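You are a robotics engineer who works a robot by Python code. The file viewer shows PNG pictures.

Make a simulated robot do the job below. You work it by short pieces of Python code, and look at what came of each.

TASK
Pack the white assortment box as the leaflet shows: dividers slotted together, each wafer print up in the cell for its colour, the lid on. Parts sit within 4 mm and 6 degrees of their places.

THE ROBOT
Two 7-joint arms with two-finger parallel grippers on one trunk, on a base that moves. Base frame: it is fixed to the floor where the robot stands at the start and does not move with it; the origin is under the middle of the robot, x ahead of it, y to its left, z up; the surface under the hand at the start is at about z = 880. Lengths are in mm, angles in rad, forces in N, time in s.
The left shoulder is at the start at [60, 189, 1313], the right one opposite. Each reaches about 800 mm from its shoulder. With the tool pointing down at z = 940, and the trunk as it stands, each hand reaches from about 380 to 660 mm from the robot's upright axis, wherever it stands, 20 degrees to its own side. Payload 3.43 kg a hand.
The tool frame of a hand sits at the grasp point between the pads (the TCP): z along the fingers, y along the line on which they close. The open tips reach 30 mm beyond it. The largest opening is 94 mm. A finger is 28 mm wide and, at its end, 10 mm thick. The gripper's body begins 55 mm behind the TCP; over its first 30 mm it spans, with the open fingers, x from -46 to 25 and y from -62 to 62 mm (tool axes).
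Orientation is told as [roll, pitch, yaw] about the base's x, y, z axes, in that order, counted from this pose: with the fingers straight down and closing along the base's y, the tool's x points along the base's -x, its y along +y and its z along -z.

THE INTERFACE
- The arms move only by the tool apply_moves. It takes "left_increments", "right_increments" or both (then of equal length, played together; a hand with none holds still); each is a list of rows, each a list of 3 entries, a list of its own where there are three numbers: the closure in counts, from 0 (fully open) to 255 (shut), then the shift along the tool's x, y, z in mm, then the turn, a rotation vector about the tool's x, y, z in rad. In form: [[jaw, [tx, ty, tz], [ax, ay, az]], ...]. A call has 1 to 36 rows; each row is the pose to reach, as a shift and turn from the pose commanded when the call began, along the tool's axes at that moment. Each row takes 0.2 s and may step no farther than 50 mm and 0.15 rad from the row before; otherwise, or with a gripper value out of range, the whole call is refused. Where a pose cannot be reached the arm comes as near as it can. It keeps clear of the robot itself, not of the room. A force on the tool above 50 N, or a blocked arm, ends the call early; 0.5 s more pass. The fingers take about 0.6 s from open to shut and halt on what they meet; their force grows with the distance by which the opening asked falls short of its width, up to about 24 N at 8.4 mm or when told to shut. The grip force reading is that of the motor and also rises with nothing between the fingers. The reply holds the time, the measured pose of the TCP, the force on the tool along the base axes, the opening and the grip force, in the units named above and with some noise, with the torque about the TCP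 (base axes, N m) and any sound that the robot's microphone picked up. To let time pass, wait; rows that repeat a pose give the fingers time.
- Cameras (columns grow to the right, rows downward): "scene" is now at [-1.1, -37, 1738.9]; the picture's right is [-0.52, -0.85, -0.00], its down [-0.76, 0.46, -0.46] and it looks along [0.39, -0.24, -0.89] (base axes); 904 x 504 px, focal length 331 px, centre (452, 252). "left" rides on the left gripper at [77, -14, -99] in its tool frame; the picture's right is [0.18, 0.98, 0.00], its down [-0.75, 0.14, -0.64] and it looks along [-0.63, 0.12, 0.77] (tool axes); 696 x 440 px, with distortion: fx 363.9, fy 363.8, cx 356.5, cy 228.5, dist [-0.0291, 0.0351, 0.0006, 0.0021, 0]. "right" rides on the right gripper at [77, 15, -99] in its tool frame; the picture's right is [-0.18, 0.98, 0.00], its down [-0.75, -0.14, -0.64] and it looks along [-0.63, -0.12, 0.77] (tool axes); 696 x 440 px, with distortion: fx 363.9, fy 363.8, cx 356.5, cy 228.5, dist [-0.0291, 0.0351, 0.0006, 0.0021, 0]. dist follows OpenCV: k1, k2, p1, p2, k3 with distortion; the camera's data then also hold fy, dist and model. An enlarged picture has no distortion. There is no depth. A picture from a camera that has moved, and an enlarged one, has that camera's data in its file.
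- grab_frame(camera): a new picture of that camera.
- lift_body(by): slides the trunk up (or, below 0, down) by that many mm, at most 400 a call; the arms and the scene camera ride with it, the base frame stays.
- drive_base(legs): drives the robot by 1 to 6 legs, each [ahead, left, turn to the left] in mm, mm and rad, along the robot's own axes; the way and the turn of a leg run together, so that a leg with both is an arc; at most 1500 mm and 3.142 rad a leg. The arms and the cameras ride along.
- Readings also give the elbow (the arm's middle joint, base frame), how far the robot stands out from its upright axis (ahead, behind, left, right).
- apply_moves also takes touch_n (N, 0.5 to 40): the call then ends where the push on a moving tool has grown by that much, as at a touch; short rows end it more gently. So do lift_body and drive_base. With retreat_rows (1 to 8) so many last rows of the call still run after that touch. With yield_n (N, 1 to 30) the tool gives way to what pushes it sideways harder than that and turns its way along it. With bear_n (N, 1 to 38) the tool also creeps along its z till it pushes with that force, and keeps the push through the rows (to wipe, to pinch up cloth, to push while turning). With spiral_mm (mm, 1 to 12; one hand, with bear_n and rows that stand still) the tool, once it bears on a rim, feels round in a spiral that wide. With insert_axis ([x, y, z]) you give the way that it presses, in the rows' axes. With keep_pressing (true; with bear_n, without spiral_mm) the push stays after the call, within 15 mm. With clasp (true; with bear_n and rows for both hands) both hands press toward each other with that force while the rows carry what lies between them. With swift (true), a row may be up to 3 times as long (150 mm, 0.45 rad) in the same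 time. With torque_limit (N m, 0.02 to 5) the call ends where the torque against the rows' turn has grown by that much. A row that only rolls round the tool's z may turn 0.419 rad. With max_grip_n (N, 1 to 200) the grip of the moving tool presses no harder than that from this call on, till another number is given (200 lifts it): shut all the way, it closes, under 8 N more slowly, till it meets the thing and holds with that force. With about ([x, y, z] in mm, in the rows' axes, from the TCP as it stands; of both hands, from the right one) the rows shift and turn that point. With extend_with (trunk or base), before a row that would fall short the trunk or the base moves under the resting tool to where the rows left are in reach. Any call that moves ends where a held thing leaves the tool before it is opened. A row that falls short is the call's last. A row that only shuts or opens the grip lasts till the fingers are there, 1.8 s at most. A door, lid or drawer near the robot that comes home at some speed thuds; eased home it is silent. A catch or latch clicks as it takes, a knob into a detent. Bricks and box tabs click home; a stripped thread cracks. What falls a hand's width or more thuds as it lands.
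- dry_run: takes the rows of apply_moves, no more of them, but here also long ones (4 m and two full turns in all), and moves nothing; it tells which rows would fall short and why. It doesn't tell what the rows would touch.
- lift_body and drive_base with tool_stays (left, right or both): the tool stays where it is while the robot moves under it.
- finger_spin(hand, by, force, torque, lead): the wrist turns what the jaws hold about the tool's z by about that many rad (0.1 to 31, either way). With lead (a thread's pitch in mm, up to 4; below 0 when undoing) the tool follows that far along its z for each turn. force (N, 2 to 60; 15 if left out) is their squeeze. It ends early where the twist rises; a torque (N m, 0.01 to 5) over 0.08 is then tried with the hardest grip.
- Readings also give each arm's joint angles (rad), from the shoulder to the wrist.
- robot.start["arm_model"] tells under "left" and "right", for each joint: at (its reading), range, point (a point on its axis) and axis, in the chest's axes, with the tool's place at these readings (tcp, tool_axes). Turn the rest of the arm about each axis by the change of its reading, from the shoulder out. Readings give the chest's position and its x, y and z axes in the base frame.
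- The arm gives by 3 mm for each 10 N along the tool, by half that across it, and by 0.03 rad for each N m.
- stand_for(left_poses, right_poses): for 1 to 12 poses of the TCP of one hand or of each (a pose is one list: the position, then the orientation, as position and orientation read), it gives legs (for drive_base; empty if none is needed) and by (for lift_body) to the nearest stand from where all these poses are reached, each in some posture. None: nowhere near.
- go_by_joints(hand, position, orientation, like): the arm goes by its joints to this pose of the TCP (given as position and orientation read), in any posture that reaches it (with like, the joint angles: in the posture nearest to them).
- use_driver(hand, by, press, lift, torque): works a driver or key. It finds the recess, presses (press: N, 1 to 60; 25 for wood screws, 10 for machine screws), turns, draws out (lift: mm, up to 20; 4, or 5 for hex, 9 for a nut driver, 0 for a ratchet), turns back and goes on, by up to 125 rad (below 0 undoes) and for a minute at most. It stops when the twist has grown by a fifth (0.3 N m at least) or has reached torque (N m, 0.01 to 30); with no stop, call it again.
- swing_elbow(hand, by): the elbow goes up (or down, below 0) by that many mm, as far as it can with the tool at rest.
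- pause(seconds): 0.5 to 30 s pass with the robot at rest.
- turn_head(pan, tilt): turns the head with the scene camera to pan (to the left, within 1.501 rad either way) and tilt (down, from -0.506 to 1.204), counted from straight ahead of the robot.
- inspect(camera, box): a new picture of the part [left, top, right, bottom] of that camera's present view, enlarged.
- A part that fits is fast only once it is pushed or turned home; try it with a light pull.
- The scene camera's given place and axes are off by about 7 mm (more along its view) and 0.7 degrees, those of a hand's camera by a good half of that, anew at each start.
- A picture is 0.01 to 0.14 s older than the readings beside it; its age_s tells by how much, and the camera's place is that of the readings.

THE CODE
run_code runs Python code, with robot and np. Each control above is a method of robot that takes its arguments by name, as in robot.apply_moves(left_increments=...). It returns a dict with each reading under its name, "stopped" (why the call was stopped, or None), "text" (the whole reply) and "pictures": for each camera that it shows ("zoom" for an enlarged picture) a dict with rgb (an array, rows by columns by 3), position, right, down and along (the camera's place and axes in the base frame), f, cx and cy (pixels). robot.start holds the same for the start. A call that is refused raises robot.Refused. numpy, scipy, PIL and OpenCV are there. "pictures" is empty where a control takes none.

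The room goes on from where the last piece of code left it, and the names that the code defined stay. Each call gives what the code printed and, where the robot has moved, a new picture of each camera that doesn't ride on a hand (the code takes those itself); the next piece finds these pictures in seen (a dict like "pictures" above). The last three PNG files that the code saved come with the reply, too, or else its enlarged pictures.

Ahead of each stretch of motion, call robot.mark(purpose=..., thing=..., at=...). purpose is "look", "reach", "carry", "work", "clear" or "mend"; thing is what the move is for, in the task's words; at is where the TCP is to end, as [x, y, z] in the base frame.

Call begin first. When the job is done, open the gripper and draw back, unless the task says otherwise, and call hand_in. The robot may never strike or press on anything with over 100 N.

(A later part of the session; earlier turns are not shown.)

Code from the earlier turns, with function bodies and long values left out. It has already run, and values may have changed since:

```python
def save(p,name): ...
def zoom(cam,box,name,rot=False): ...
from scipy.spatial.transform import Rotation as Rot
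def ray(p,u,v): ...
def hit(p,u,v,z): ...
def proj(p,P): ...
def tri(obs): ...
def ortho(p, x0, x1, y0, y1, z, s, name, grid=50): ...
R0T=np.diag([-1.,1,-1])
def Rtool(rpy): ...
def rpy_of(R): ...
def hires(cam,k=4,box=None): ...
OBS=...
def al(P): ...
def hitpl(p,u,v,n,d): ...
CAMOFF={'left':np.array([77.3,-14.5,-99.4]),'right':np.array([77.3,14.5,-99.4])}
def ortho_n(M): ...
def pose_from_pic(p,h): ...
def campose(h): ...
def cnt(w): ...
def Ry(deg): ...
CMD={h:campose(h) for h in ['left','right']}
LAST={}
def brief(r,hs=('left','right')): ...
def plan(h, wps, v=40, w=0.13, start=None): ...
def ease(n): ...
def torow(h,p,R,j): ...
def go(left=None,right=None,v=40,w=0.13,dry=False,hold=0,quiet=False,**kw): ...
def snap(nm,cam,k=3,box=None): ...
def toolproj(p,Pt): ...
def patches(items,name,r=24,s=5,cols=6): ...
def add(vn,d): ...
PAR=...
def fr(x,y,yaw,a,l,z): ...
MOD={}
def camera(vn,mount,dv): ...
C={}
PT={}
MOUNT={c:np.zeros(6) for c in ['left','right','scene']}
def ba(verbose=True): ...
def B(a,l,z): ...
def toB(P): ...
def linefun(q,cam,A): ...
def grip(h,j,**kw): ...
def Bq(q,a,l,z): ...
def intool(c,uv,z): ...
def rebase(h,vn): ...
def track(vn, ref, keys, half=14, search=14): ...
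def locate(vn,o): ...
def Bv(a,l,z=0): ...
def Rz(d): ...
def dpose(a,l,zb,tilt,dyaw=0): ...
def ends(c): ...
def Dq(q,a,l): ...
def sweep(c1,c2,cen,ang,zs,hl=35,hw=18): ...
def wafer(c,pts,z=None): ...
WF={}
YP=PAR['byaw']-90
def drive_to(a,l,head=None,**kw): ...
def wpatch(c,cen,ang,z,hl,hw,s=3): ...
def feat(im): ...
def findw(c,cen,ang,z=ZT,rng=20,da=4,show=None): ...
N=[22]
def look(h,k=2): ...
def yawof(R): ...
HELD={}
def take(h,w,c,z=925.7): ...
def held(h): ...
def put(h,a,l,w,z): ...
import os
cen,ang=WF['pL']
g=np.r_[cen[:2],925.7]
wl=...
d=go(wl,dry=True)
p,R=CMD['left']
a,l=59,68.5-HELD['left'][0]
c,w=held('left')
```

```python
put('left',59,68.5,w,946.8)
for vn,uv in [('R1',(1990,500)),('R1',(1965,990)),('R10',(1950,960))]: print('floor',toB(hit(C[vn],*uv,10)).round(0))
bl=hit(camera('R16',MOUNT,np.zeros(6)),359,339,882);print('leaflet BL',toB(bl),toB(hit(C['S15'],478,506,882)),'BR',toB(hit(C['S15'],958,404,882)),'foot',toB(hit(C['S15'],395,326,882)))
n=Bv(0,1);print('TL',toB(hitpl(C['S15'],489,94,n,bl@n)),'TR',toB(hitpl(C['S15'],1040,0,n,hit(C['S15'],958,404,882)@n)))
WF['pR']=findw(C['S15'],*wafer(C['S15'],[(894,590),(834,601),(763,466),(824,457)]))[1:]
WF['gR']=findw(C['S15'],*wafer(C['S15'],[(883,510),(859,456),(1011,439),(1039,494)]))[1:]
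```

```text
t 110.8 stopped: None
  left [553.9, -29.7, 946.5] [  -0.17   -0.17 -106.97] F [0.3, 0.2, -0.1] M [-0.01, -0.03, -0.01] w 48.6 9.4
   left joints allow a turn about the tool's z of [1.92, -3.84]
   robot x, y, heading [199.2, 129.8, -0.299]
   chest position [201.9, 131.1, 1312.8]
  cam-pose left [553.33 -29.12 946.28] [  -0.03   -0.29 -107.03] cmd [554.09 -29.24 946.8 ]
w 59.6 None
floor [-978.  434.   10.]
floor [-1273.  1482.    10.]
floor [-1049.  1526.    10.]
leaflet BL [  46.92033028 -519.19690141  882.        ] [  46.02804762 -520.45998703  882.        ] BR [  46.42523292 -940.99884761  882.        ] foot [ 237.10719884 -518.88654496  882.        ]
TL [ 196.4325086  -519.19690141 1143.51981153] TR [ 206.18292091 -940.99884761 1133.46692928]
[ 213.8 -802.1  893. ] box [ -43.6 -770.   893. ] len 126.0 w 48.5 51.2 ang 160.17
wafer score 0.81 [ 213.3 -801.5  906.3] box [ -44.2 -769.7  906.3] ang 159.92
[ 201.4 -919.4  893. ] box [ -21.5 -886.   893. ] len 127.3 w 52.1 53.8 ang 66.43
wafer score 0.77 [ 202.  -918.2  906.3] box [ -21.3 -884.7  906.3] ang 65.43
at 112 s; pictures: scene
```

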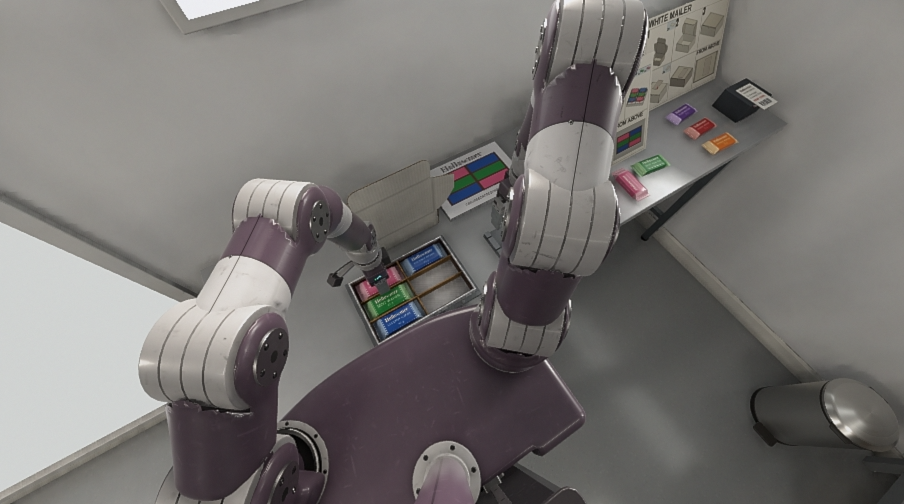

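```python
p,R=CMD['left']
robot.mark(purpose='clear',thing='pink wafer',at=B(35,140,1040).tolist())
r=go([(p+[0,0,25],R,cnt(62),20),(B(35,140,1040),R,0,35)])
robot.mark(purpose='reach',thing='pink wafer',at=[213,-801,926])
r=drive_to(-310,-330,tool_stays='left')
c=look('left');c=look('right');w=findw(c,*WF['pR'])
```

```text
t 113.4 stopped: None
  left [551.7, 49.1, 1038.4] [  -0.06   -0.29 -106.86] F [-0.1, 0.4, 0.1] M [0.04, 0.0, 0.01] w 93.9 0.1
   left joints allow a turn about the tool's z of [1.92, -4.014]
   robot x, y, heading [199.2, 129.8, -0.299]
   chest position [201.4, 129.5, 1312.3]
  cam-pose left [ 552.97   49.48 1038.99] [  -0.18   -0.4  -107.  ] cmd [ 552.88   46.13 1040.  ]
leg [  18.83855803 -447.49026737] 0.004862008672418927
t 122.9 stopped: None
  left [551.5, 40.9, 1038.3] [  -0.06    0.06 -106.86] F [0.1, -0.3, 0.1] M [0.0, 0.04, 0.03] w 93.9 0.0
  right [257.3, -776.9, 1099.4] [ -0.06  -0.23 -16.96] F [0.2, -0.2, -1.0] M [0.0, -0.01, 0.03] w 92.7 0.0
   robot x, y, heading [85.8, -308.3, -0.295]
   chest position [88.5, -310.4, 1313.2]
left [  35.3  134.4 1038.9]
right [  -9.1 -733.6 1099.9]
base [-309.27 -334.63   -0.3 ]
wafer score 0.43 [ 213.  -803.5  906.3] box [ -44.  -771.7  906.3] ang 159.67
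at 123 s; pictures: scene, L31.png, R32.png
```

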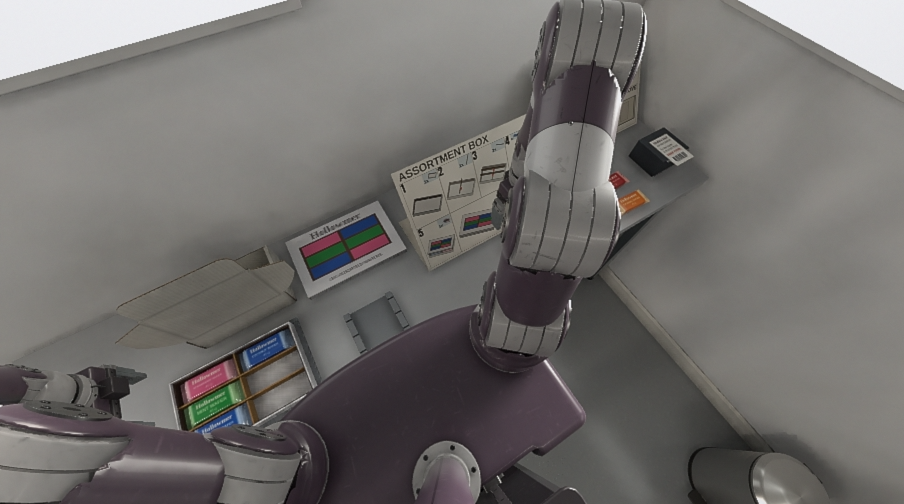

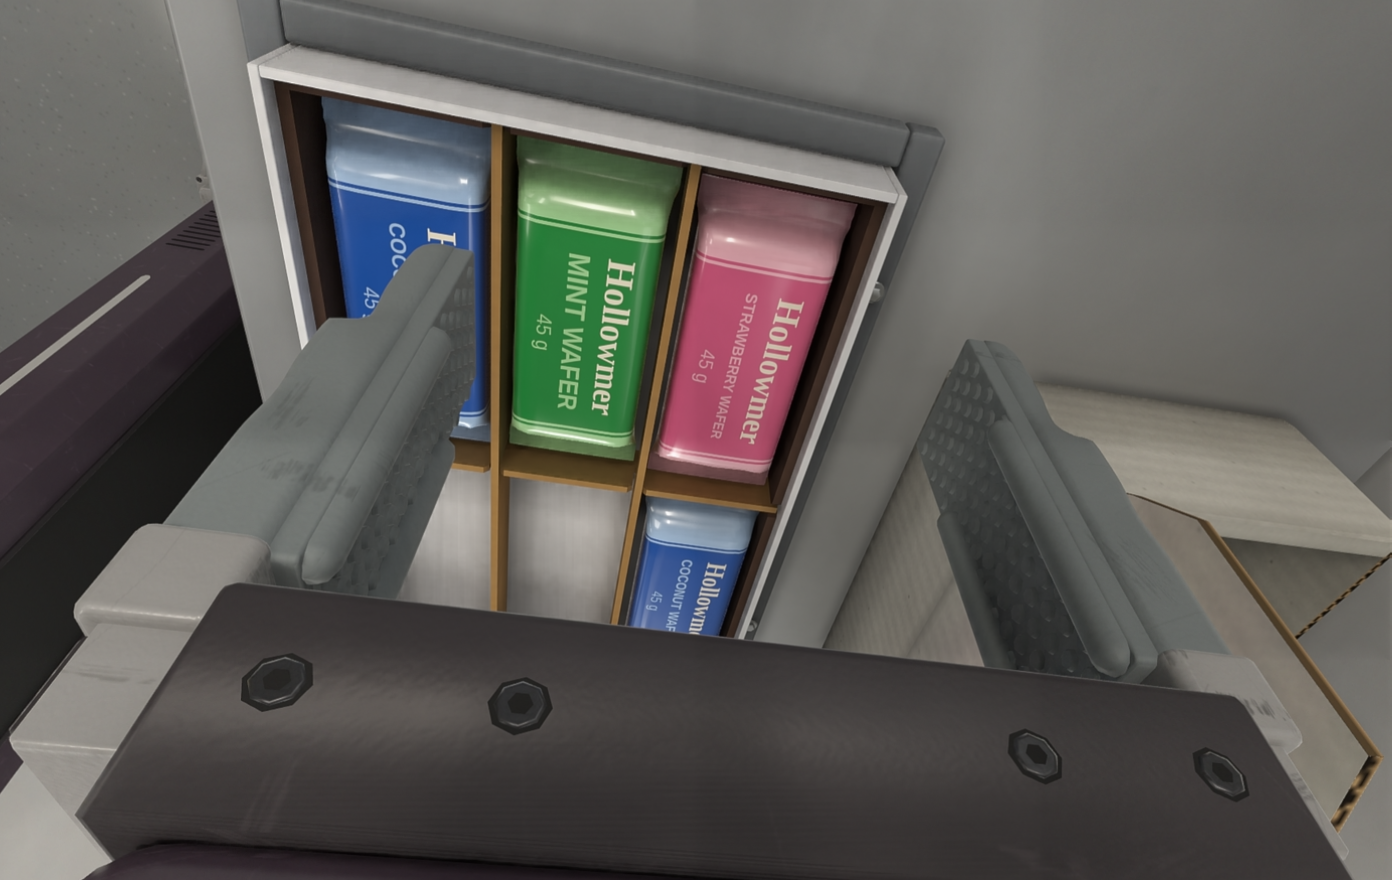

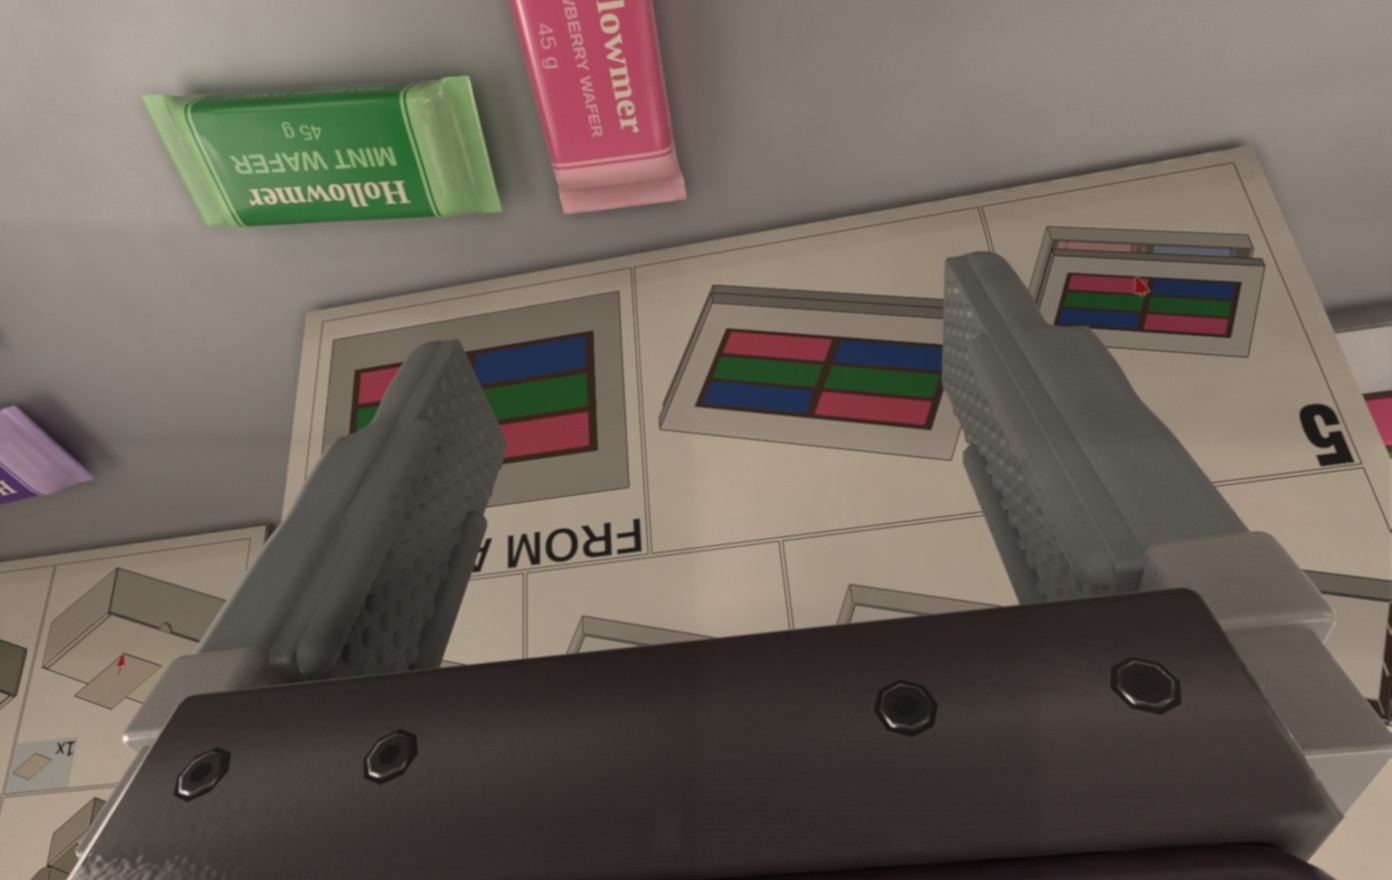

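```python
WF['gR']=findw(c,*WF['gR'])[1:];WF['pR']=w[1:]
snap('S33','scene',5,[200,150,480,330]);C['S33']=camera('S33',MOUNT,np.zeros(6))
def dryl(**W):
    d=robot.dry_run(**{h+'_increments':[torow(h,np.array(x[0],float),x[1],x[2]) for x in wp] for h,wp in W.items()});print(d['text']);return d
cen,ang=WF['pR'];g=np.r_[cen[:2],925.7]
for am in (20,45):
    dryl(right=[(g,Ry(ang-180),70),(g+[0,0,45],Ry(ang-180),70),(B(-15,-660,1005),Ry(-65),70),(B(am,-520,1020),Ry(YP),70),(B(10,-330,1000),Ry(YP),70),(B(-59,-68.5,975),Ry(YP),70),(B(-59,-68.5,946),Ry(YP),70),(B(0,-68.5,940),Ry(YP),70)])
print(LAST['left_elbow'],LAST['left_joint angles'])
```

```text
wafer score 0.86 [ 201.8 -921.1  906.3] box [ -20.6 -887.4  906.3] ang 65.68
every row is in reach
every row is in reach
[421.0, -26.8, 1475.8] [0.782, 0.634, 0.517, 1.559, 0.0, 0.431, -2.353]
at 123 s; pictures: scene, S33.png
```

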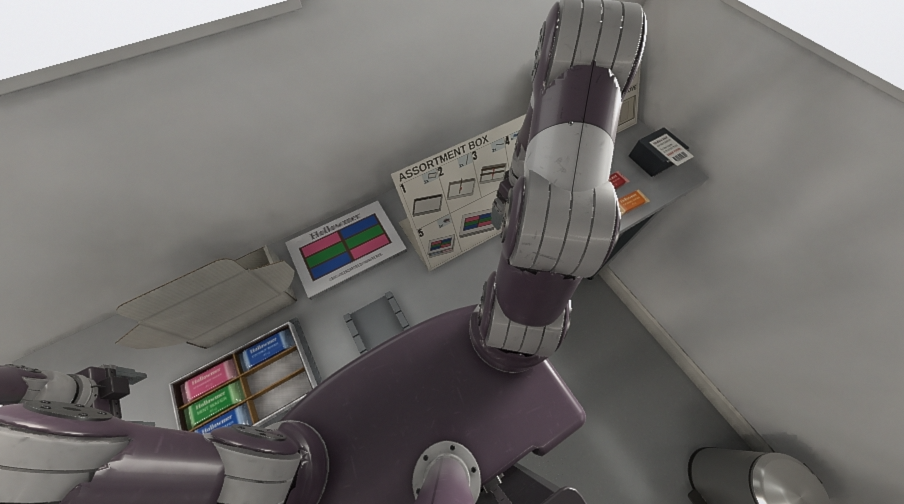

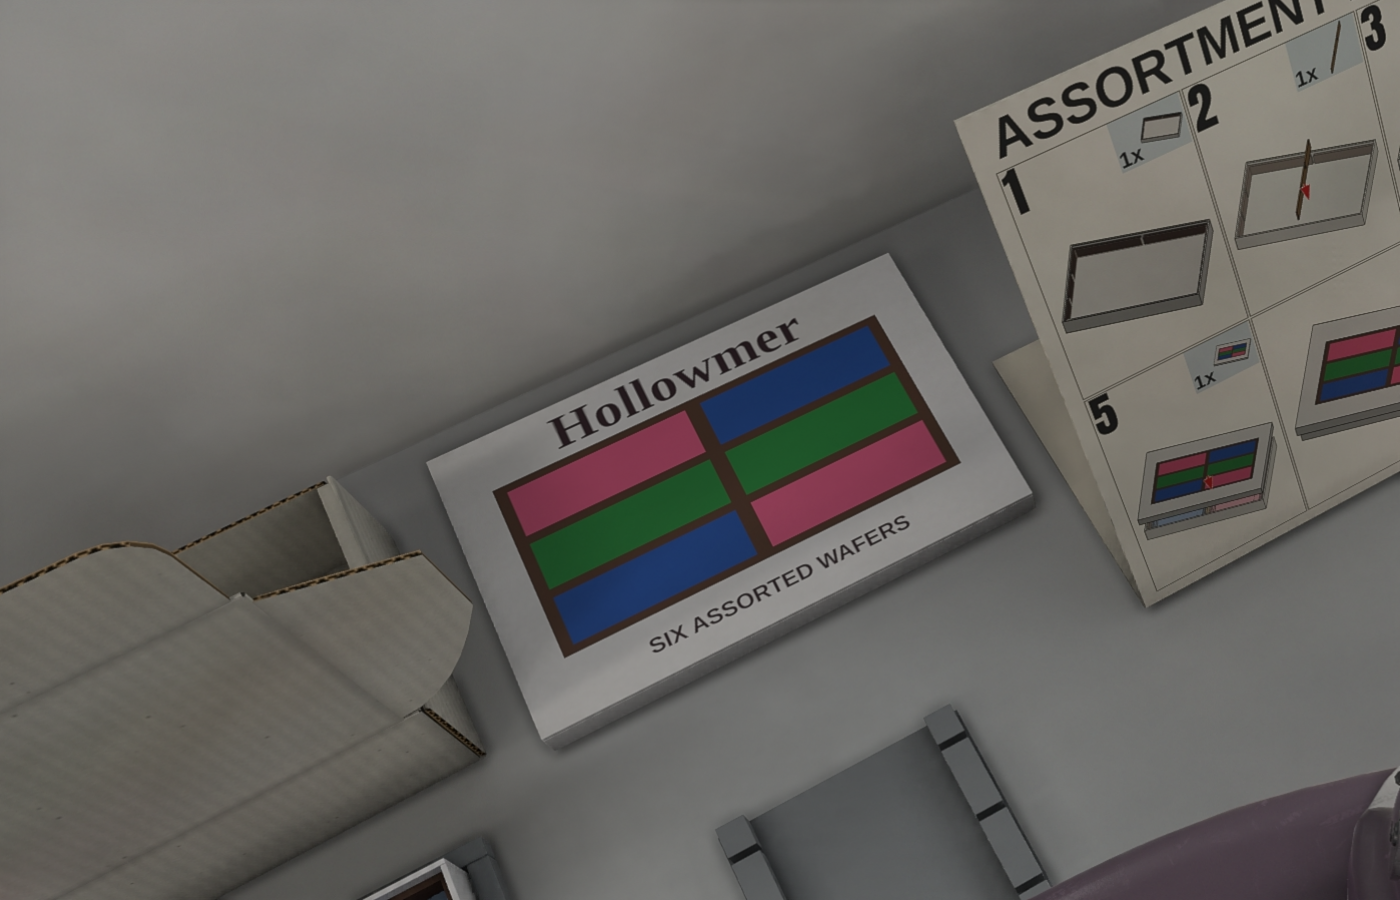

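```python
robot.mark(purpose='reach',thing='pink wafer',at=g.tolist())
r=go(right=[(g+[0,0,26],Ry(ang-180),cnt(68),30)]);c=look('right');w=findw(c,cen,ang);assert w[0]>0.7
take('right',w,c)
p,R=CMD['right'];a,l=-59,-68.5-HELD['right'][0]
wr=[(p+[0,0,40],R,255,18),(B(-14,-660,1005),Ry(-65),255,35),(B(20,-520,1015),Ry(-100),255,35),(B(0,-320,1000),Ry(YP),255,40),(B(a+2,l-8,976),Ry(YP),255,40),(B(a,l,963),Ry(YP),255,8)]
d=go(right=wr,dry=True);assert 'every' in d['text']
robot.mark(purpose='carry',thing='pink wafer',at=B(a,l,947).tolist())
r=go(right=wr)
c,w=held('right')
os.remove('R%d.png'%(N[0]-1));os.remove('R%d.png'%(N[0]-2))
```

```text
t 124.7 stopped: None
  right [212.5, -803.0, 950.0] [  0.17   0.11 -20.05] F [0.0, 0.7, -0.9] M [0.02, 0.01, -0.02] w 69.4 0.1
   right joints allow a turn about the tool's z of [6.283, -4.887]
   robot x, y, heading [85.8, -308.2, -0.295]
   chest position [88.2, -310.7, 1313.2]
  cam-pose right [ 213.12 -802.84  950.26] [ -0.04  -0.03 -19.99] cmd [ 212.95 -803.5   951.7 ]
wafer score 0.89 [ 213.5 -803.   906.3] box [ -43.6 -771.   906.3] ang 160.17
t 125.6 stopped: None
  right [215.3, -803.6, 924.8] [ -0.06   0.06 -19.94] F [-0.4, -0.1, 0.3] M [-0.02, -0.02, 0.01] w 69.4 0.1
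   right joints allow a turn about the tool's z of [6.283, -4.887]
   robot x, y, heading [85.8, -308.2, -0.295]
   chest position [88.5, -310.7, 1313.2]
  cam-pose right [ 213.72 -801.98  925.9 ] [ -0.     0.08 -20.05] cmd [ 213.58 -803.33  926.64]
wafer score 0.88 [ 213.5 -803.   906.3] box [ -43.6 -771.   906.3] ang 160.17
in fingers [ 0.9 -0.5 19. ]
t 127.3 stopped: None
  right [215.3, -802.4, 926.3] [  0.     0.34 -20.05] F [0.0, 0.0, 0.5] M [0.0, 0.02, -0.01] w 48.3 8.7
   left_mean force [0.0, -0.02, -0.06]
   right_mean force [-0.08, 0.07, 0.03]
   right joints allow a turn about the tool's z of [6.283, -4.887]
   robot x, y, heading [85.8, -308.2, -0.295]
   chest position [88.4, -310.6, 1313.2]
29 rows: every row is in reach
t 134.0 stopped: None
  right [401.7, -125.4, 963.8] [  -0.11    0.23 -106.74] F [-0.6, 0.7, 0.2] M [0.01, 0.02, -0.04] w 48.2 9.1
   right joints allow a turn about the tool's z of [0.175, -5.76]
   robot x, y, heading [85.8, -308.2, -0.295]
   chest position [88.9, -306.1, 1313.3]
  cam-pose right [ 402.3  -125.89  964.31] [  -0.13    0.02 -106.69] cmd [ 402.22 -126.99  963.  ]
wafer score 0.79 [ 402.8 -123.9  945. ] box [-59.3 -66.2 945. ] ang 73.03
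tcp [-59.6 -68.1 964.1]
at 134 s; pictures: scene, R35.png
```

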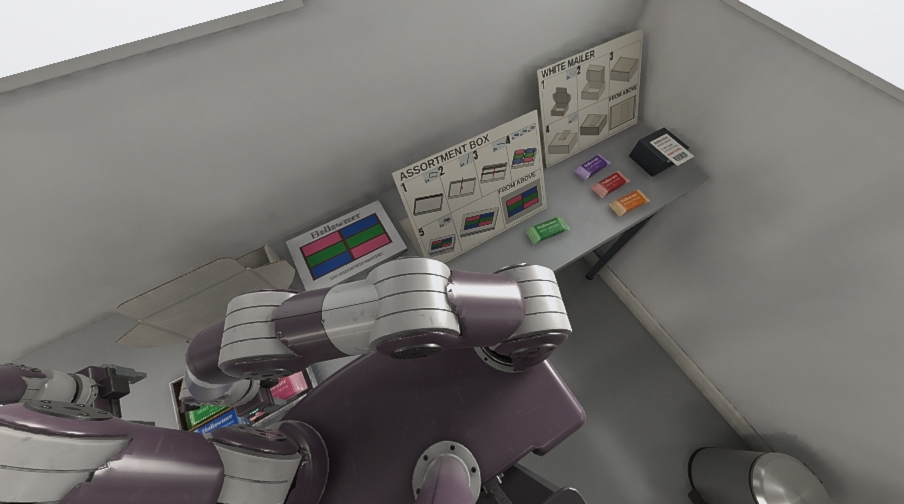

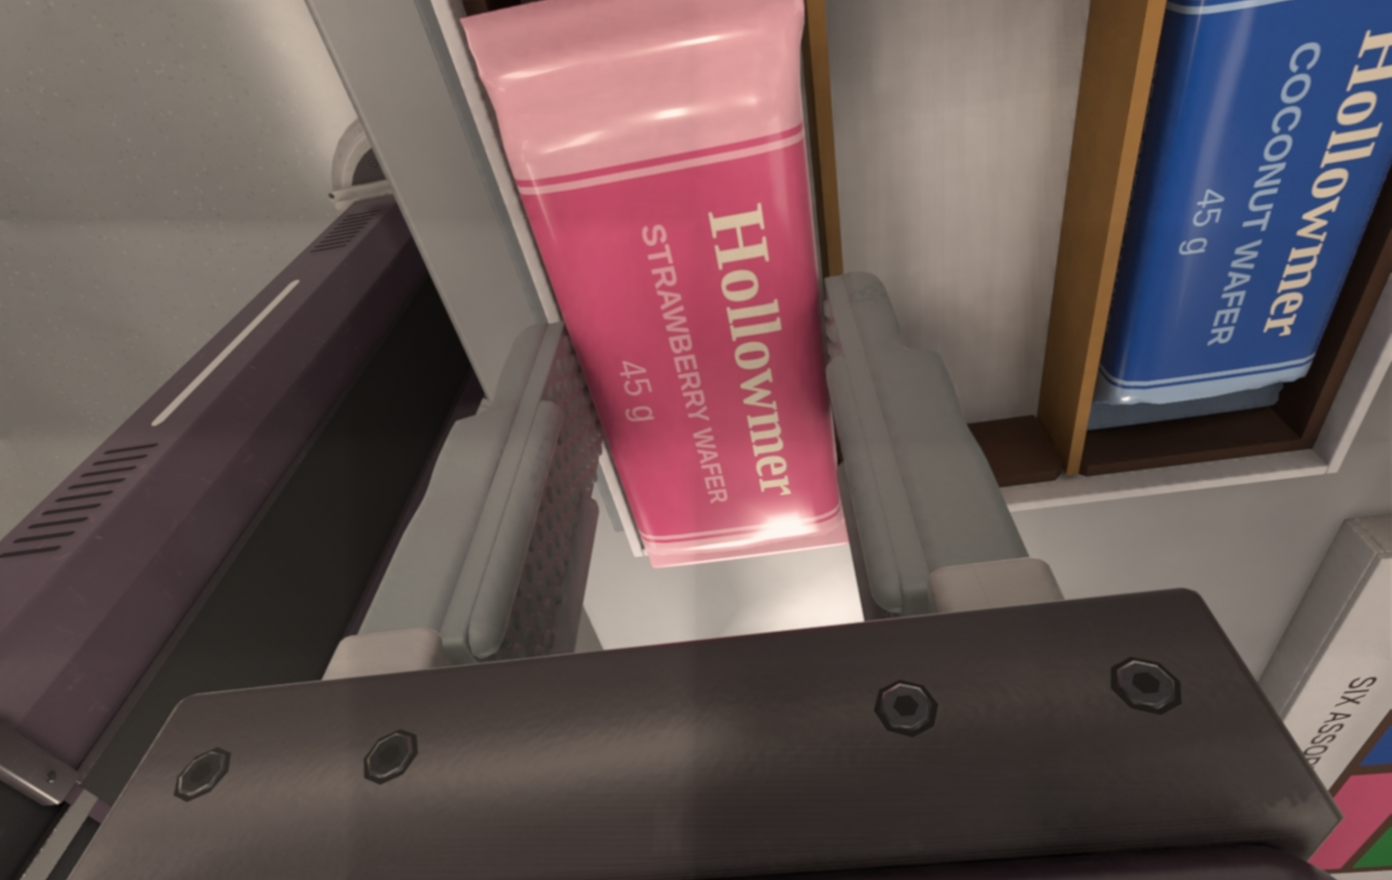

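```python
locate('R35',{'FR':(1338,471),'NR':(634,556)})
put('right',-59,-68.5,w,946.8)
p,R=CMD['right'];cen,ang=WF['gR'];g=np.r_[cen[:2],925.7]
wr=[(p+[0,0,30],R,cnt(62),20),(B(-5,-320,1000),R,cnt(68),45),(B(18,-520,1012),R,cnt(68),40),(B(-18,-870,985),Ry(ang-180),cnt(68),40),(g+[0,0,26],Ry(ang-180),cnt(68),20)]
d=go(right=wr,dry=True);assert 'every' in d['text']
robot.mark(purpose='reach',thing='green wafer',at=g.tolist())
r=go(right=wr);c=look('right');w=findw(c,cen,ang)
save(robot.grab_frame(camera='left')['pictures']['left'],'l.png')
```

```text
R35 2 feat rms 0.52 d [ 0.08 -1.57 -0.38] [-0.01  0.   -0.02]
  tcp [ 402.08 -127.21  963.68] box [-59.08 -69.62 963.68] rpy [  -0.12    0.11 -106.74]
t 135.8 stopped: None
  right [401.2, -128.0, 947.7] [  -0.11    0.23 -106.74] F [-0.4, 0.4, -0.4] M [0.01, 0.01, -0.02] w 48.2 9.2
   right joints allow a turn about the tool's z of [0.175, -5.76]
   robot x, y, heading [85.8, -308.2, -0.295]
   chest position [88.7, -306.1, 1313.3]
  cam-pose right [ 402.09 -129.    947.58] [  -0.09    0.1  -106.63] cmd [ 402.03 -128.23  946.8 ]
w 60.3 None
30 rows: every row is in reach
t 143.9 stopped: None
  right [200.8, -921.7, 951.8] [   0.06    0.17 -114.31] F [0.4, 0.3, -0.7] M [-0.02, 0.02, -0.01] w 66.3 0.0
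   right joints allow a turn about the tool's z of [2.269, -3.665]
   robot x, y, heading [85.8, -308.2, -0.295]
   chest position [87.0, -311.4, 1312.8]
  cam-pose right [ 201.63 -921.63  952.23] [   0.04    0.12 -114.29] cmd [ 201.76 -921.05  951.7 ]
wafer score 0.92 [ 202.5 -920.3  906.3] box [ -20.2 -886.5  906.3] ang 65.68
at 144 s; pictures: scene, R36.png, l.png
```

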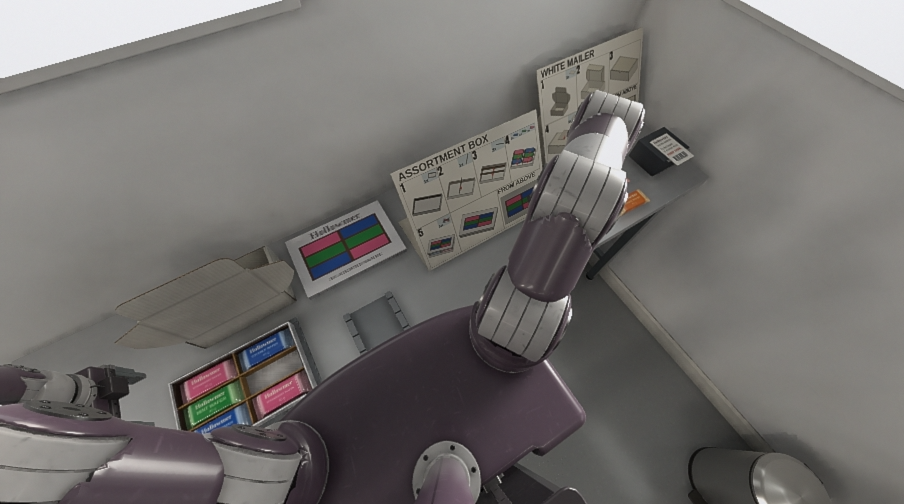

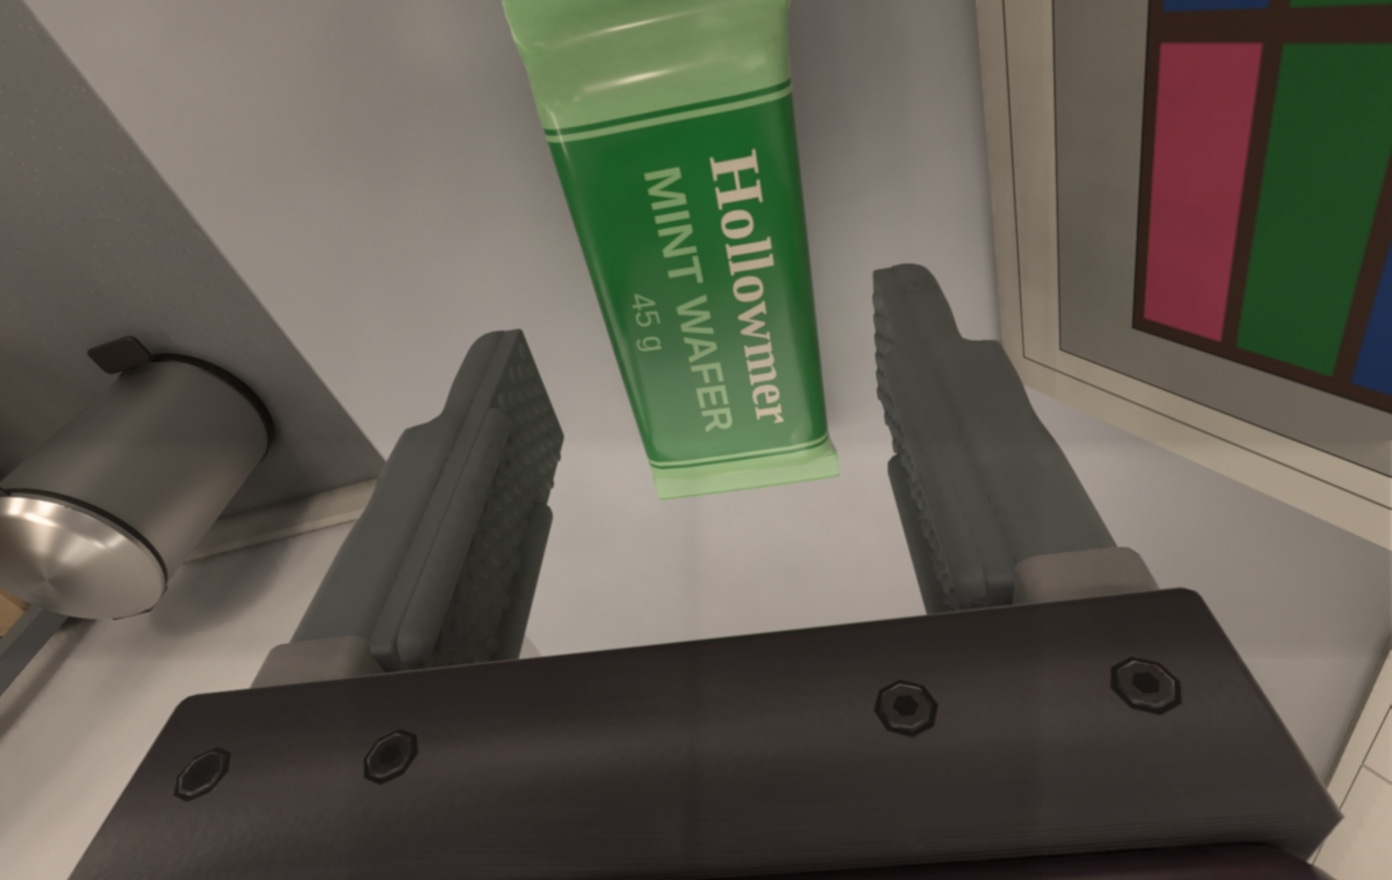

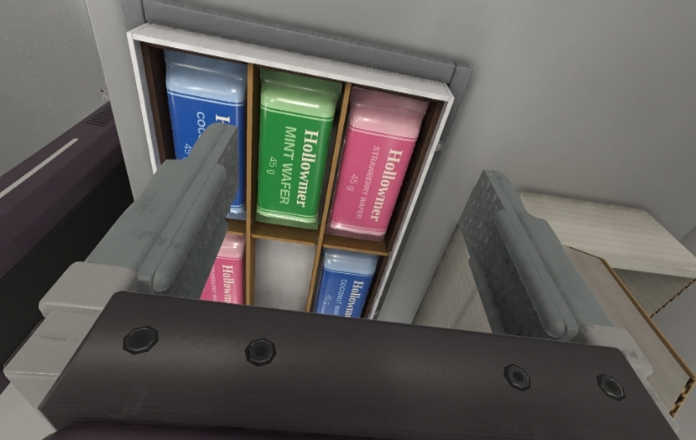

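```python
take('right',w,c)
p,R=CMD['right'];a,l=0,-68.5-HELD['right'][0]-0.7
wr=[(p+[0,0,40],R,255,18),(B(18,-520,1012),Ry(YP),255,42),(B(10,-320,1000),Ry(YP),255,38),(B(a,l-8,976),Ry(YP),255,42),(B(a,l,963),Ry(YP),255,8)]
d=go(right=wr,dry=True);assert 'every' in d['text']
robot.mark(purpose='carry',thing='green wafer',at=B(a,l,941).tolist())
r=go(right=wr)
c,w=held('right')
os.remove('R%d.png'%(N[0]-1))
```

```text
t 145.4 stopped: None
  right [203.5, -919.6, 926.4] [  -0.06    0.17 -114.31] F [0.6, -0.3, 0.3] M [0.02, -0.04, 0.04] w 66.3 0.0
   right joints allow a turn about the tool's z of [2.269, -3.665]
   robot x, y, heading [85.8, -308.2, -0.295]
   chest position [87.2, -311.5, 1312.8]
  cam-pose right [ 203.93 -919.78  925.7 ] [  -0.07    0.16 -114.17] cmd [ 202.81 -919.91  925.51]
wafer score 0.89 [ 202.5 -920.3  906.3] box [ -20.2 -886.5  906.3] ang 65.68
in fingers [-1.1 -0.9 19.7]
t 146.9 stopped: None
  right [202.3, -918.9, 926.0] [   0.06    0.06 -114.31] F [0.1, -0.3, 0.6] M [0.0, -0.03, 0.0] w 48.4 9.0
   left_mean force [-0.13, -0.19, 0.25]
   right_mean force [-0.11, 0.06, -0.17]
   right joints allow a turn about the tool's z of [2.269, -3.665]
   robot x, y, heading [85.8, -308.2, -0.295]
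   chest position [87.2, -311.5, 1312.8]
29 rows: every row is in reach
t 153.7 stopped: None
  right [459.0, -141.9, 962.7] [   0.      0.17 -107.03] F [0.3, 0.3, -0.8] M [-0.01, -0.01, 0.05] w 48.7 8.9
   right joints allow a turn about the tool's z of [0.349, -5.585]
   robot x, y, heading [85.8, -308.2, -0.295]
   chest position [88.7, -306.9, 1310.3]
  cam-pose right [ 459.95 -142.4   962.6 ] [  -0.09    0.17 -106.93] cmd [ 459.06 -142.88  963.  ]
wafer score 0.86 [ 459.5 -143.2  942.9] box [  0.5 -68.3 942.9] ang 73.27
tcp [  0.2 -67.3 962.6]
at 154 s; pictures: scene, R38.png
```

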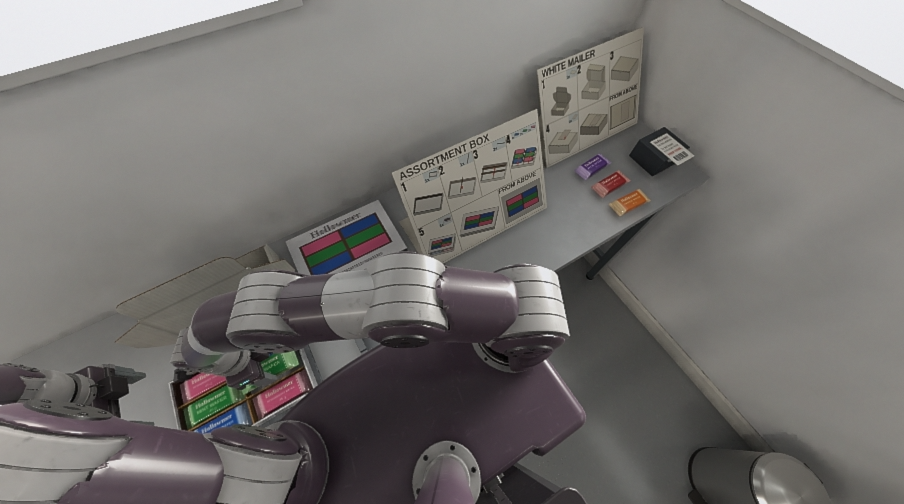

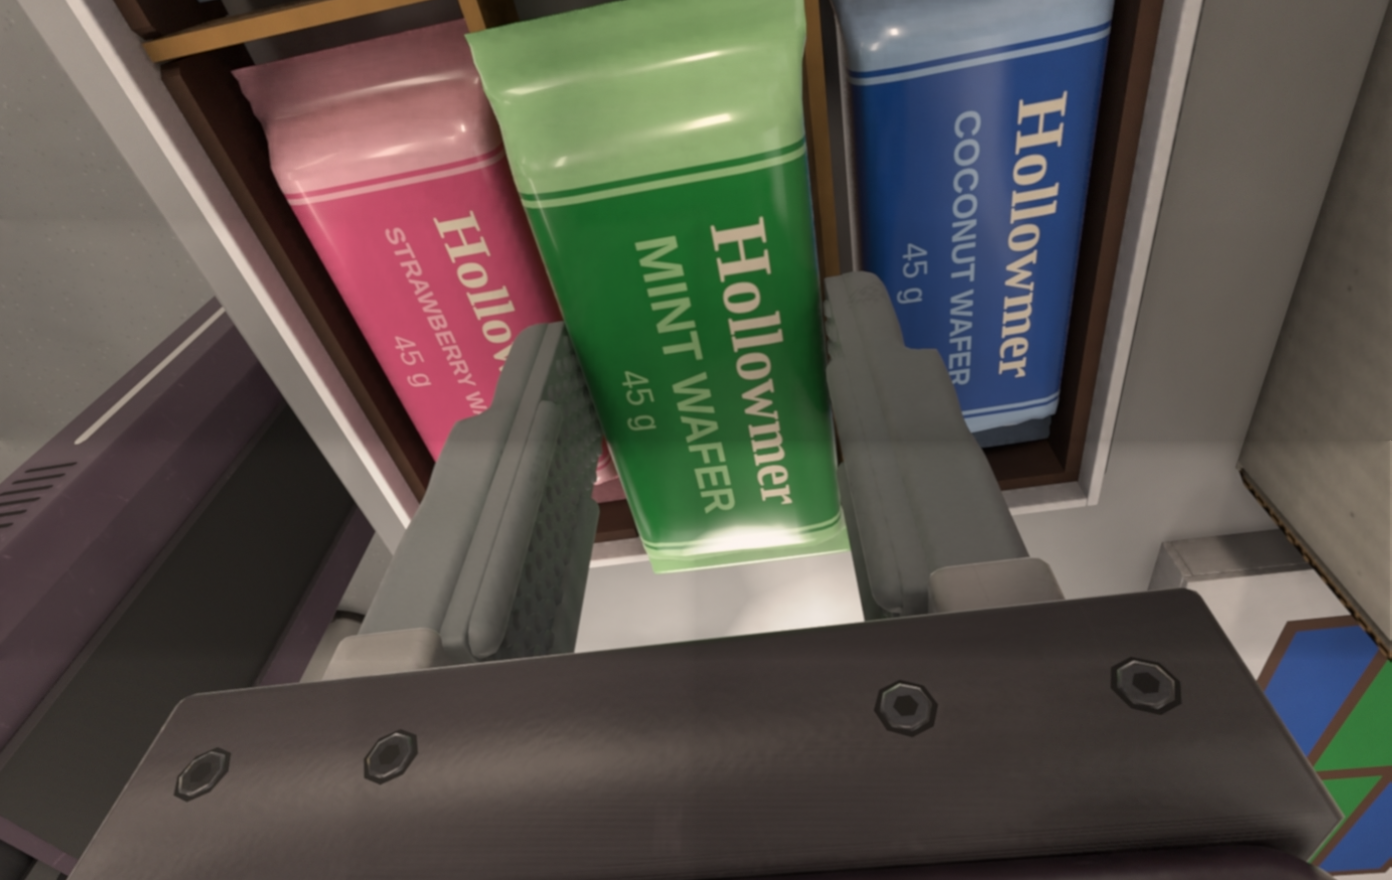

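```python
locate('R38',{'FR':(1098,504),'DN':(151,53)})
put('right',0,-68.5,w,941.5)
add('R38',{'FR':(1098,504),'DN':(151,53),'prNL':(1287,621),'bl3':(1296,632),'bl4':(1357,626),'mNRb':(1239,468)})
add('S33',{'lidNL':(540,742),'lidFL':(425,462),'lidFR':(889,252),'lidNR':(1034,494),'prNL':(564,658),'prFL':(492,491),'prFR':(875,315),'prNR':(961,463),'FR':(446,857),'mNRb':(486,754),'bl3':(572,644),'pk':(773,547),'bl':(758,555)})
add('S15',{'lidFR':(339,237),'lidNR':(414,412),'prFR':(322,274),'prNR':(366,380)})
it=[(k,v,uv) for k,o in OBS.items() for v,uv in o.items() if v in('S33','R38','S15')]
patches(it,'p1.png',r=16,s=5,cols=8)
ba(False)
print({k:round(float(PAR[k]),2) for k in PAR if k[:2] in('ld','bx','by','bz','bA','bB')})
print('lid',[toB(MOD['lid'+k](PAR)).round(1) for k in ['NL','FL','FR','NR']]);print('print',[toB(PT['pr'+k]).round(1) for k in ['NL','FL','FR','NR']])
X,e=tri([(C['S33'],954,121),(C['S15'],489,94)]);print('leaflet TL',toB(X),e)
for a,b in [((422,551),(1184,220)),((243,594),(1058,204)),((474,605),(1187,295))]:
    X,e=tri([(C['S33'],*a),(C['S1'],*b)]);print('flap',toB(X),e)
X,e=tri([(C['S33'],333,476),(C['R1'],108,1060)]);print('mailer far right top',toB(X),e)
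```

```text
R38 2 feat rms 0.27 d [ 0.14 -0.97  0.31] [-0.03 -0.02 -0.03]
  tcp [ 459.62 -143.12  962.96] box [  0.61 -68.17 962.96] rpy [  -0.02    0.14 -107.01]
t 155.5 stopped: None
  right [458.5, -142.4, 942.7] [   0.      0.17 -107.03] F [-0.4, 0.1, 0.3] M [0.0, 0.0, 0.01] w 48.7 8.9
   right joints allow a turn about the tool's z of [0.349, -5.585]
   robot x, y, heading [85.8, -308.2, -0.295]
   chest position [88.7, -306.8, 1310.3]
  cam-pose right [ 457.85 -142.07  942.34] [  -0.04    0.2  -106.93] cmd [ 458.76 -142.89  941.5 ]
w 60.6 None
chi2 563.3 dof 413
out [(('prNL', 'R38'), [-3.9, -1.0]), (('bl3', 'R8'), [-2.6, 3.4]), (('bl3', 'R38'), [-5.9, -2.3]), (('bl4', 'R8'), [3.4, -4.0]), (('bl4', 'R1'), [4.5, -6.8]), (('bl4', 'R38'), [12.0, 3.4]), (('bl4', 'z'), [3.7]), (('sS1', 'R1'), [0.1, 3.2])]
{'bx': 478.78, 'by': -77.61, 'byaw': -16.86, 'bA': 142.5, 'bB': 93.83, 'bz': 915.86, 'ldx': 599.65, 'ldy': -478.81, 'ldyaw': -17.3, 'ldz': 900.01, 'ldA': 146.4, 'ldB': 97.84}
lid [array([ 135.3, -201.8,  900. ]), array([ 331. , -203.3,  900. ]), array([ 328.8, -496. ,  900. ]), array([ 133.1, -494.5,  900. ])]
print [array([ 175.3, -229.2,  900. ]), array([ 292.8, -230.4,  899.9]), array([ 291.4, -468.9,  900. ]), array([ 173.3, -467.9,  900. ])]
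leaflet TL [ 195.49462109 -518.24678886 1144.1715564 ] [0.14, 0.14]
flap [ 155.82398607 -222.79558645 1073.88837453] [0.01, 0.01]
flap [ 156.57454534 -157.56181148 1100.56411619] [0.29, 0.29]
flap [ 155.10666996 -222.06937743 1016.42315367] [0.32, 0.32]
mailer far right top [ 305.85378353 -169.30349073  956.25565277] [0.35, 0.35]
at 157 s; pictures: scene, p1.png
```

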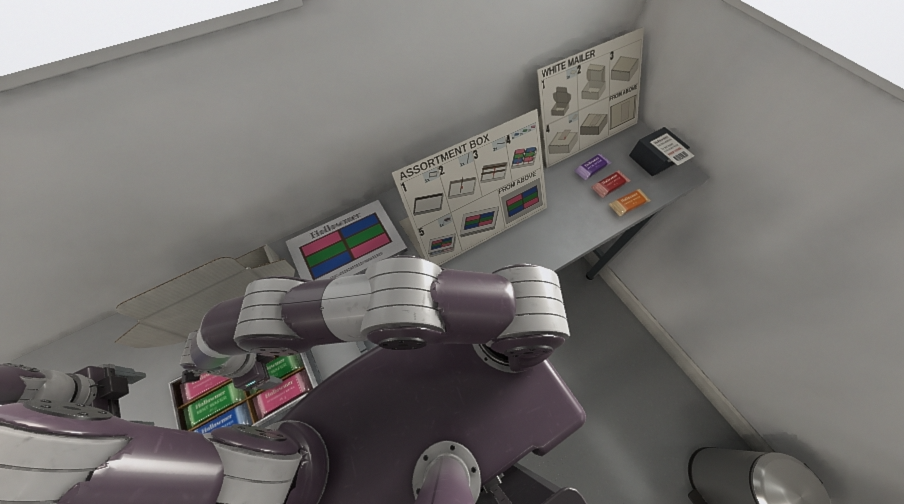

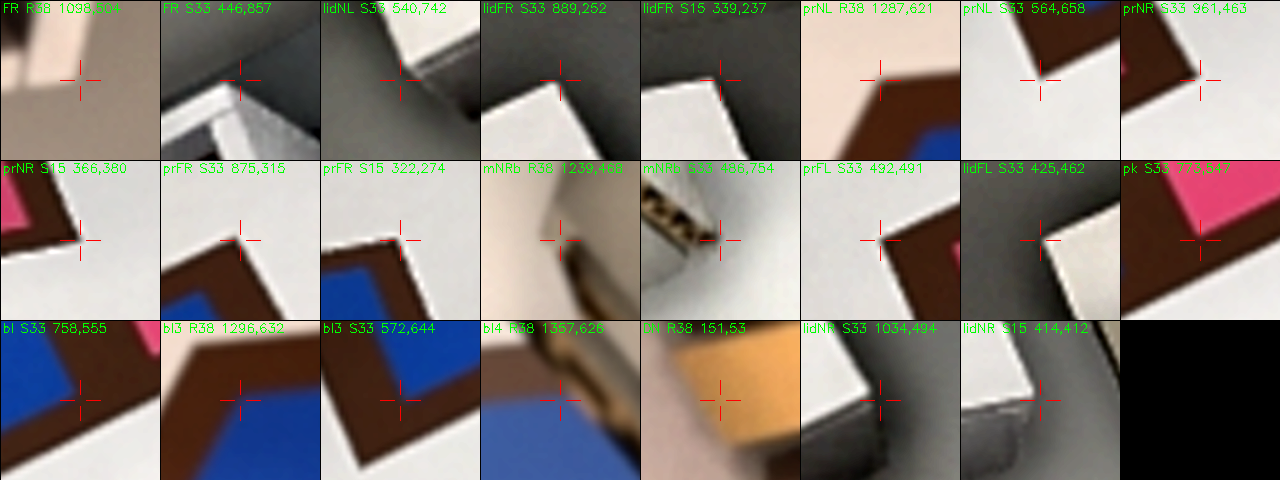

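```python
OBS['bl4'].pop('R38');OBS['lidNL']['S33']=(541,741);OBS['lidFL']['S33']=(425.6,462);OBS['lidFR']['S33']=(888.4,252.3);OBS['lidNR']['S33']=(1032.5,493.5);OBS['lidNR']['S15']=(413,411.5);OBS['lidFR']['S15']=(338,236.6);OBS['FR']['S33']=(444,857.4)
ba(False)
print({k:round(float(PAR[k]),2) for k in PAR if k[:2] in('ld','bx','by','bz','bA','bB')})
LEAN=6.;GA=6.
def lidframe(): return np.array([PAR['ldx'],PAR['ldy'],PAR['ldz']]),Rz(PAR['ldyaw'])
def handon(h,F,gap=0,up=0):
    s=1 if h=='left' else -1
    Rl=Rot.from_euler('x',-s*LEAN,degrees=True).as_matrix()@R0T
    tip=np.array([GA,s*(PAR['ldA']+gap),-8.3+up])
    return F[0]+F[1]@(tip-Rl@[0,s*47,29.7]),F[1]@Rl
F=lidframe()
for h in ('left','right'):
    p,R=handon(h,F);s=1 if h=='left' else -1
    print(h,'tcp',toB(p).round(1),'inner tip',toB(p+R@[0,-s*47,29.7]).round(1),'wrist',toB(p+R@[0,0,-205]).round(1),'cam',toB(p+R@CAMOFF[h]).round(1),'body',toB(p+R@[25,s*62,-85]).round(1))
YL=PAR['ldyaw']
p,R=CMD['right'];pr,Rr=handon('right',F,-8,60)
wr=[(p+[0,0,32],R,cnt(62),20),(B(45,-345,995),Ry(-40),cnt(70),42),(B(130,-415,990),Ry(YL),cnt(80),35),(pr,Rr,0,28)]
wl=[(B(10,-15,1045),Ry(-95),cnt(70))]
d=go(wl,wr,dry=True)
pl,Rl=handon('left',F,-8,70)
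dryl(left=[wl[0],(B(50,-290,1015),Ry(-30),80),(B(205,-305,1000),Ry(YL),80),(pl,Rl,0),(*handon('left',F),0),(*handon('left',F,0,140),0),(*handon('left',F,0,190),0),(*handon('left',F,0,240),0)],right=[(pr,Rr,0)]*4+[(*handon('right',F,0,u),0) for u in (0,140,190,240)]);
```

```text
chi2 158.9 dof 411
out [(('sS1', 'R1'), [0.1, 3.3])]
{'bx': 478.76, 'by': -77.57, 'byaw': -16.84, 'bA': 142.45, 'bB': 93.78, 'bz': 915.75, 'ldx': 601.11, 'ldy': -479.16, 'ldyaw': -17.21, 'ldz': 899.5, 'ldA': 146.45, 'ldB': 98.35}
left tcp [ 240.1 -246.2  925.6] inner tip [ 239.8 -296.   901. ] wrist [ 240.2 -224.7 1129.5] cam [ 162.8 -249.7 1026. ] body [ 215.6 -175.5 1003.7]
right tcp [ 238.7 -451.8  925.6] inner tip [ 239.1 -401.9  901. ] wrist [ 238.6 -473.2 1129.5] cam [ 161.5 -447.2 1026. ] body [ 213.3 -522.2 1003.7]
20 rows: every row is in reach
every row is in reach
at 157 s; pictures: scene
```

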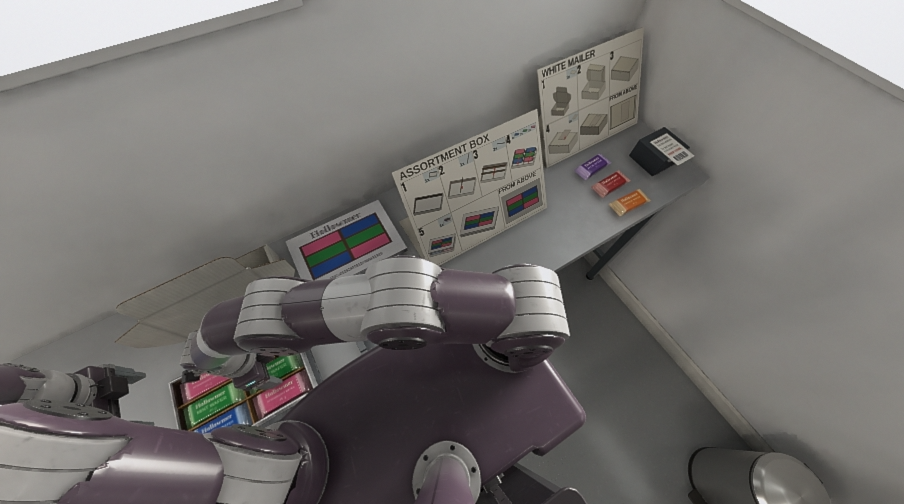

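```python
def poly(pts,st=3):
    o=[]
    for a,b in zip(pts,pts[1:]):
        a=np.array(a,float);b=np.array(b,float);n=int(np.linalg.norm(a-b)/st)+2;o+=[B(*x) for x in np.linspace(a,b,n)]
    return np.array(o)
OB={'mailer':np.vstack([poly([(155,-169,881),(155,-169,956),(155,-190,970),(154,-210,992),(154,-222.5,1016),(154,-223,1076),(156,-160,1102),(150,-155,1155),(148,-140,1171),(145,35,1171),(146,52,1155),(152,56,1102),(149,119,1075),(149,119,1016),(150,67,956),(149,67,881)]),poly([(155,-169,956),(307,-169,956),(307,-169,881)])]+[poly([(152,-160,z),(149,60,z)],8) for z in range(890,1170,20)]),
    'leaflet':np.vstack([poly([(46,l,882),(196,l,1144)]) for l in (-518,-530,-550,-580)])}
def dbox(P,lo,hi): return np.linalg.norm(np.maximum(np.maximum(np.array(lo)-P,P-np.array(hi)),0),axis=1).min()
def clear(h,p,R,j):
    w=94*(1-j/255)/2;s=-1 if h=='left' else 1;out={}
    for k,P in OB.items():
        Q=(P-p)@R;e=max(52,w+15)
        d={'fing':min(dbox(Q,[-16,w,-55],[16,w+17,13]),dbox(Q,[-16,-w-17,-55],[16,-w,13]),dbox(Q,[-14,w,13],[14,w+10,30]),dbox(Q,[-14,-w-10,13],[14,-w,30])),'body':dbox(Q,[-28,-e,-110],[26,e,-55]),'box':dbox(Q,[-50,-25,-120],[0,25,-55]),
           'wrist':np.hypot(np.maximum(np.hypot(Q[:,0],Q[:,1])-38,0),np.maximum(np.maximum(-243-Q[:,2],Q[:,2]+110),0)).min(),'cam':dbox(Q,[30,s*15-15,-140],[103,s*15+15,-88])}
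        for n,v in d.items(): out[k+'-'+n]=v
    return out
def pathclear(h,wps,start=None):
    f,_=plan(h,wps,start=start);m={}
    for s in np.linspace(0,1,120):
        for k,v in clear(h,*f(s)).items(): m[k]=min(m.get(k,(1e9,)),(round(float(v),1),round(float(s),2)))
    print(h,sorted(m.items(),key=lambda x:x[1])[:4]);return min(v[0] for v in m.values())
c1=pathclear('right',wr);c2=pathclear('left',wl)
if min(c1,c2)>12:
    robot.mark(purpose='reach',thing='lid',at=handon('right',F)[0].tolist())
    r=go(wl,wr)
    cl=look('left');cr=look('right');snap('S40','scene',4,[150,130,500,440])
```

```text
right [('leaflet-body', (12.4, 0.92)), ('leaflet-wrist', (26.8, 0.95)), ('leaflet-fing', (28.3, 0.86)), ('leaflet-box', (49.6, 0.91))]
left [('mailer-fing', (49.6, 0.0)), ('mailer-body', (53.8, 0.0)), ('mailer-wrist', (84.8, 0.39)), ('mailer-box', (88.5, 0.13))]
t 161.5 stopped: None
  left [482.6, -96.5, 1044.6] [  0.06   0.11 -95.05] F [0.6, 0.8, 0.5] M [-0.01, -0.02, 0.01] w 70.7 0.0
  right [577.2, -570.0, 985.5] [  6.07   0.11 -17.07] F [0.6, -0.3, -0.7] M [-0.01, 0.01, -0.02] w 94.1 0.2
   left joints allow a turn about the tool's z of [1.222, -4.712]
   right joints allow a turn about the tool's z of [2.967, -2.967]
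   robot x, y, heading [85.8, -308.2, -0.295]
   chest position [89.6, -309.8, 1311.2]
  cam-pose left [ 481.43  -96.77 1044.59] [  0.13  -0.04 -95.07] cmd [ 483.99  -94.83 1045.  ]
  cam-pose right [ 575.12 -570.36  987.09] [  6.06   0.02 -17.26] cmd [ 578.78 -571.5   985.65]
at 162 s; pictures: scene, L39.png, R40.png, S40.png
```

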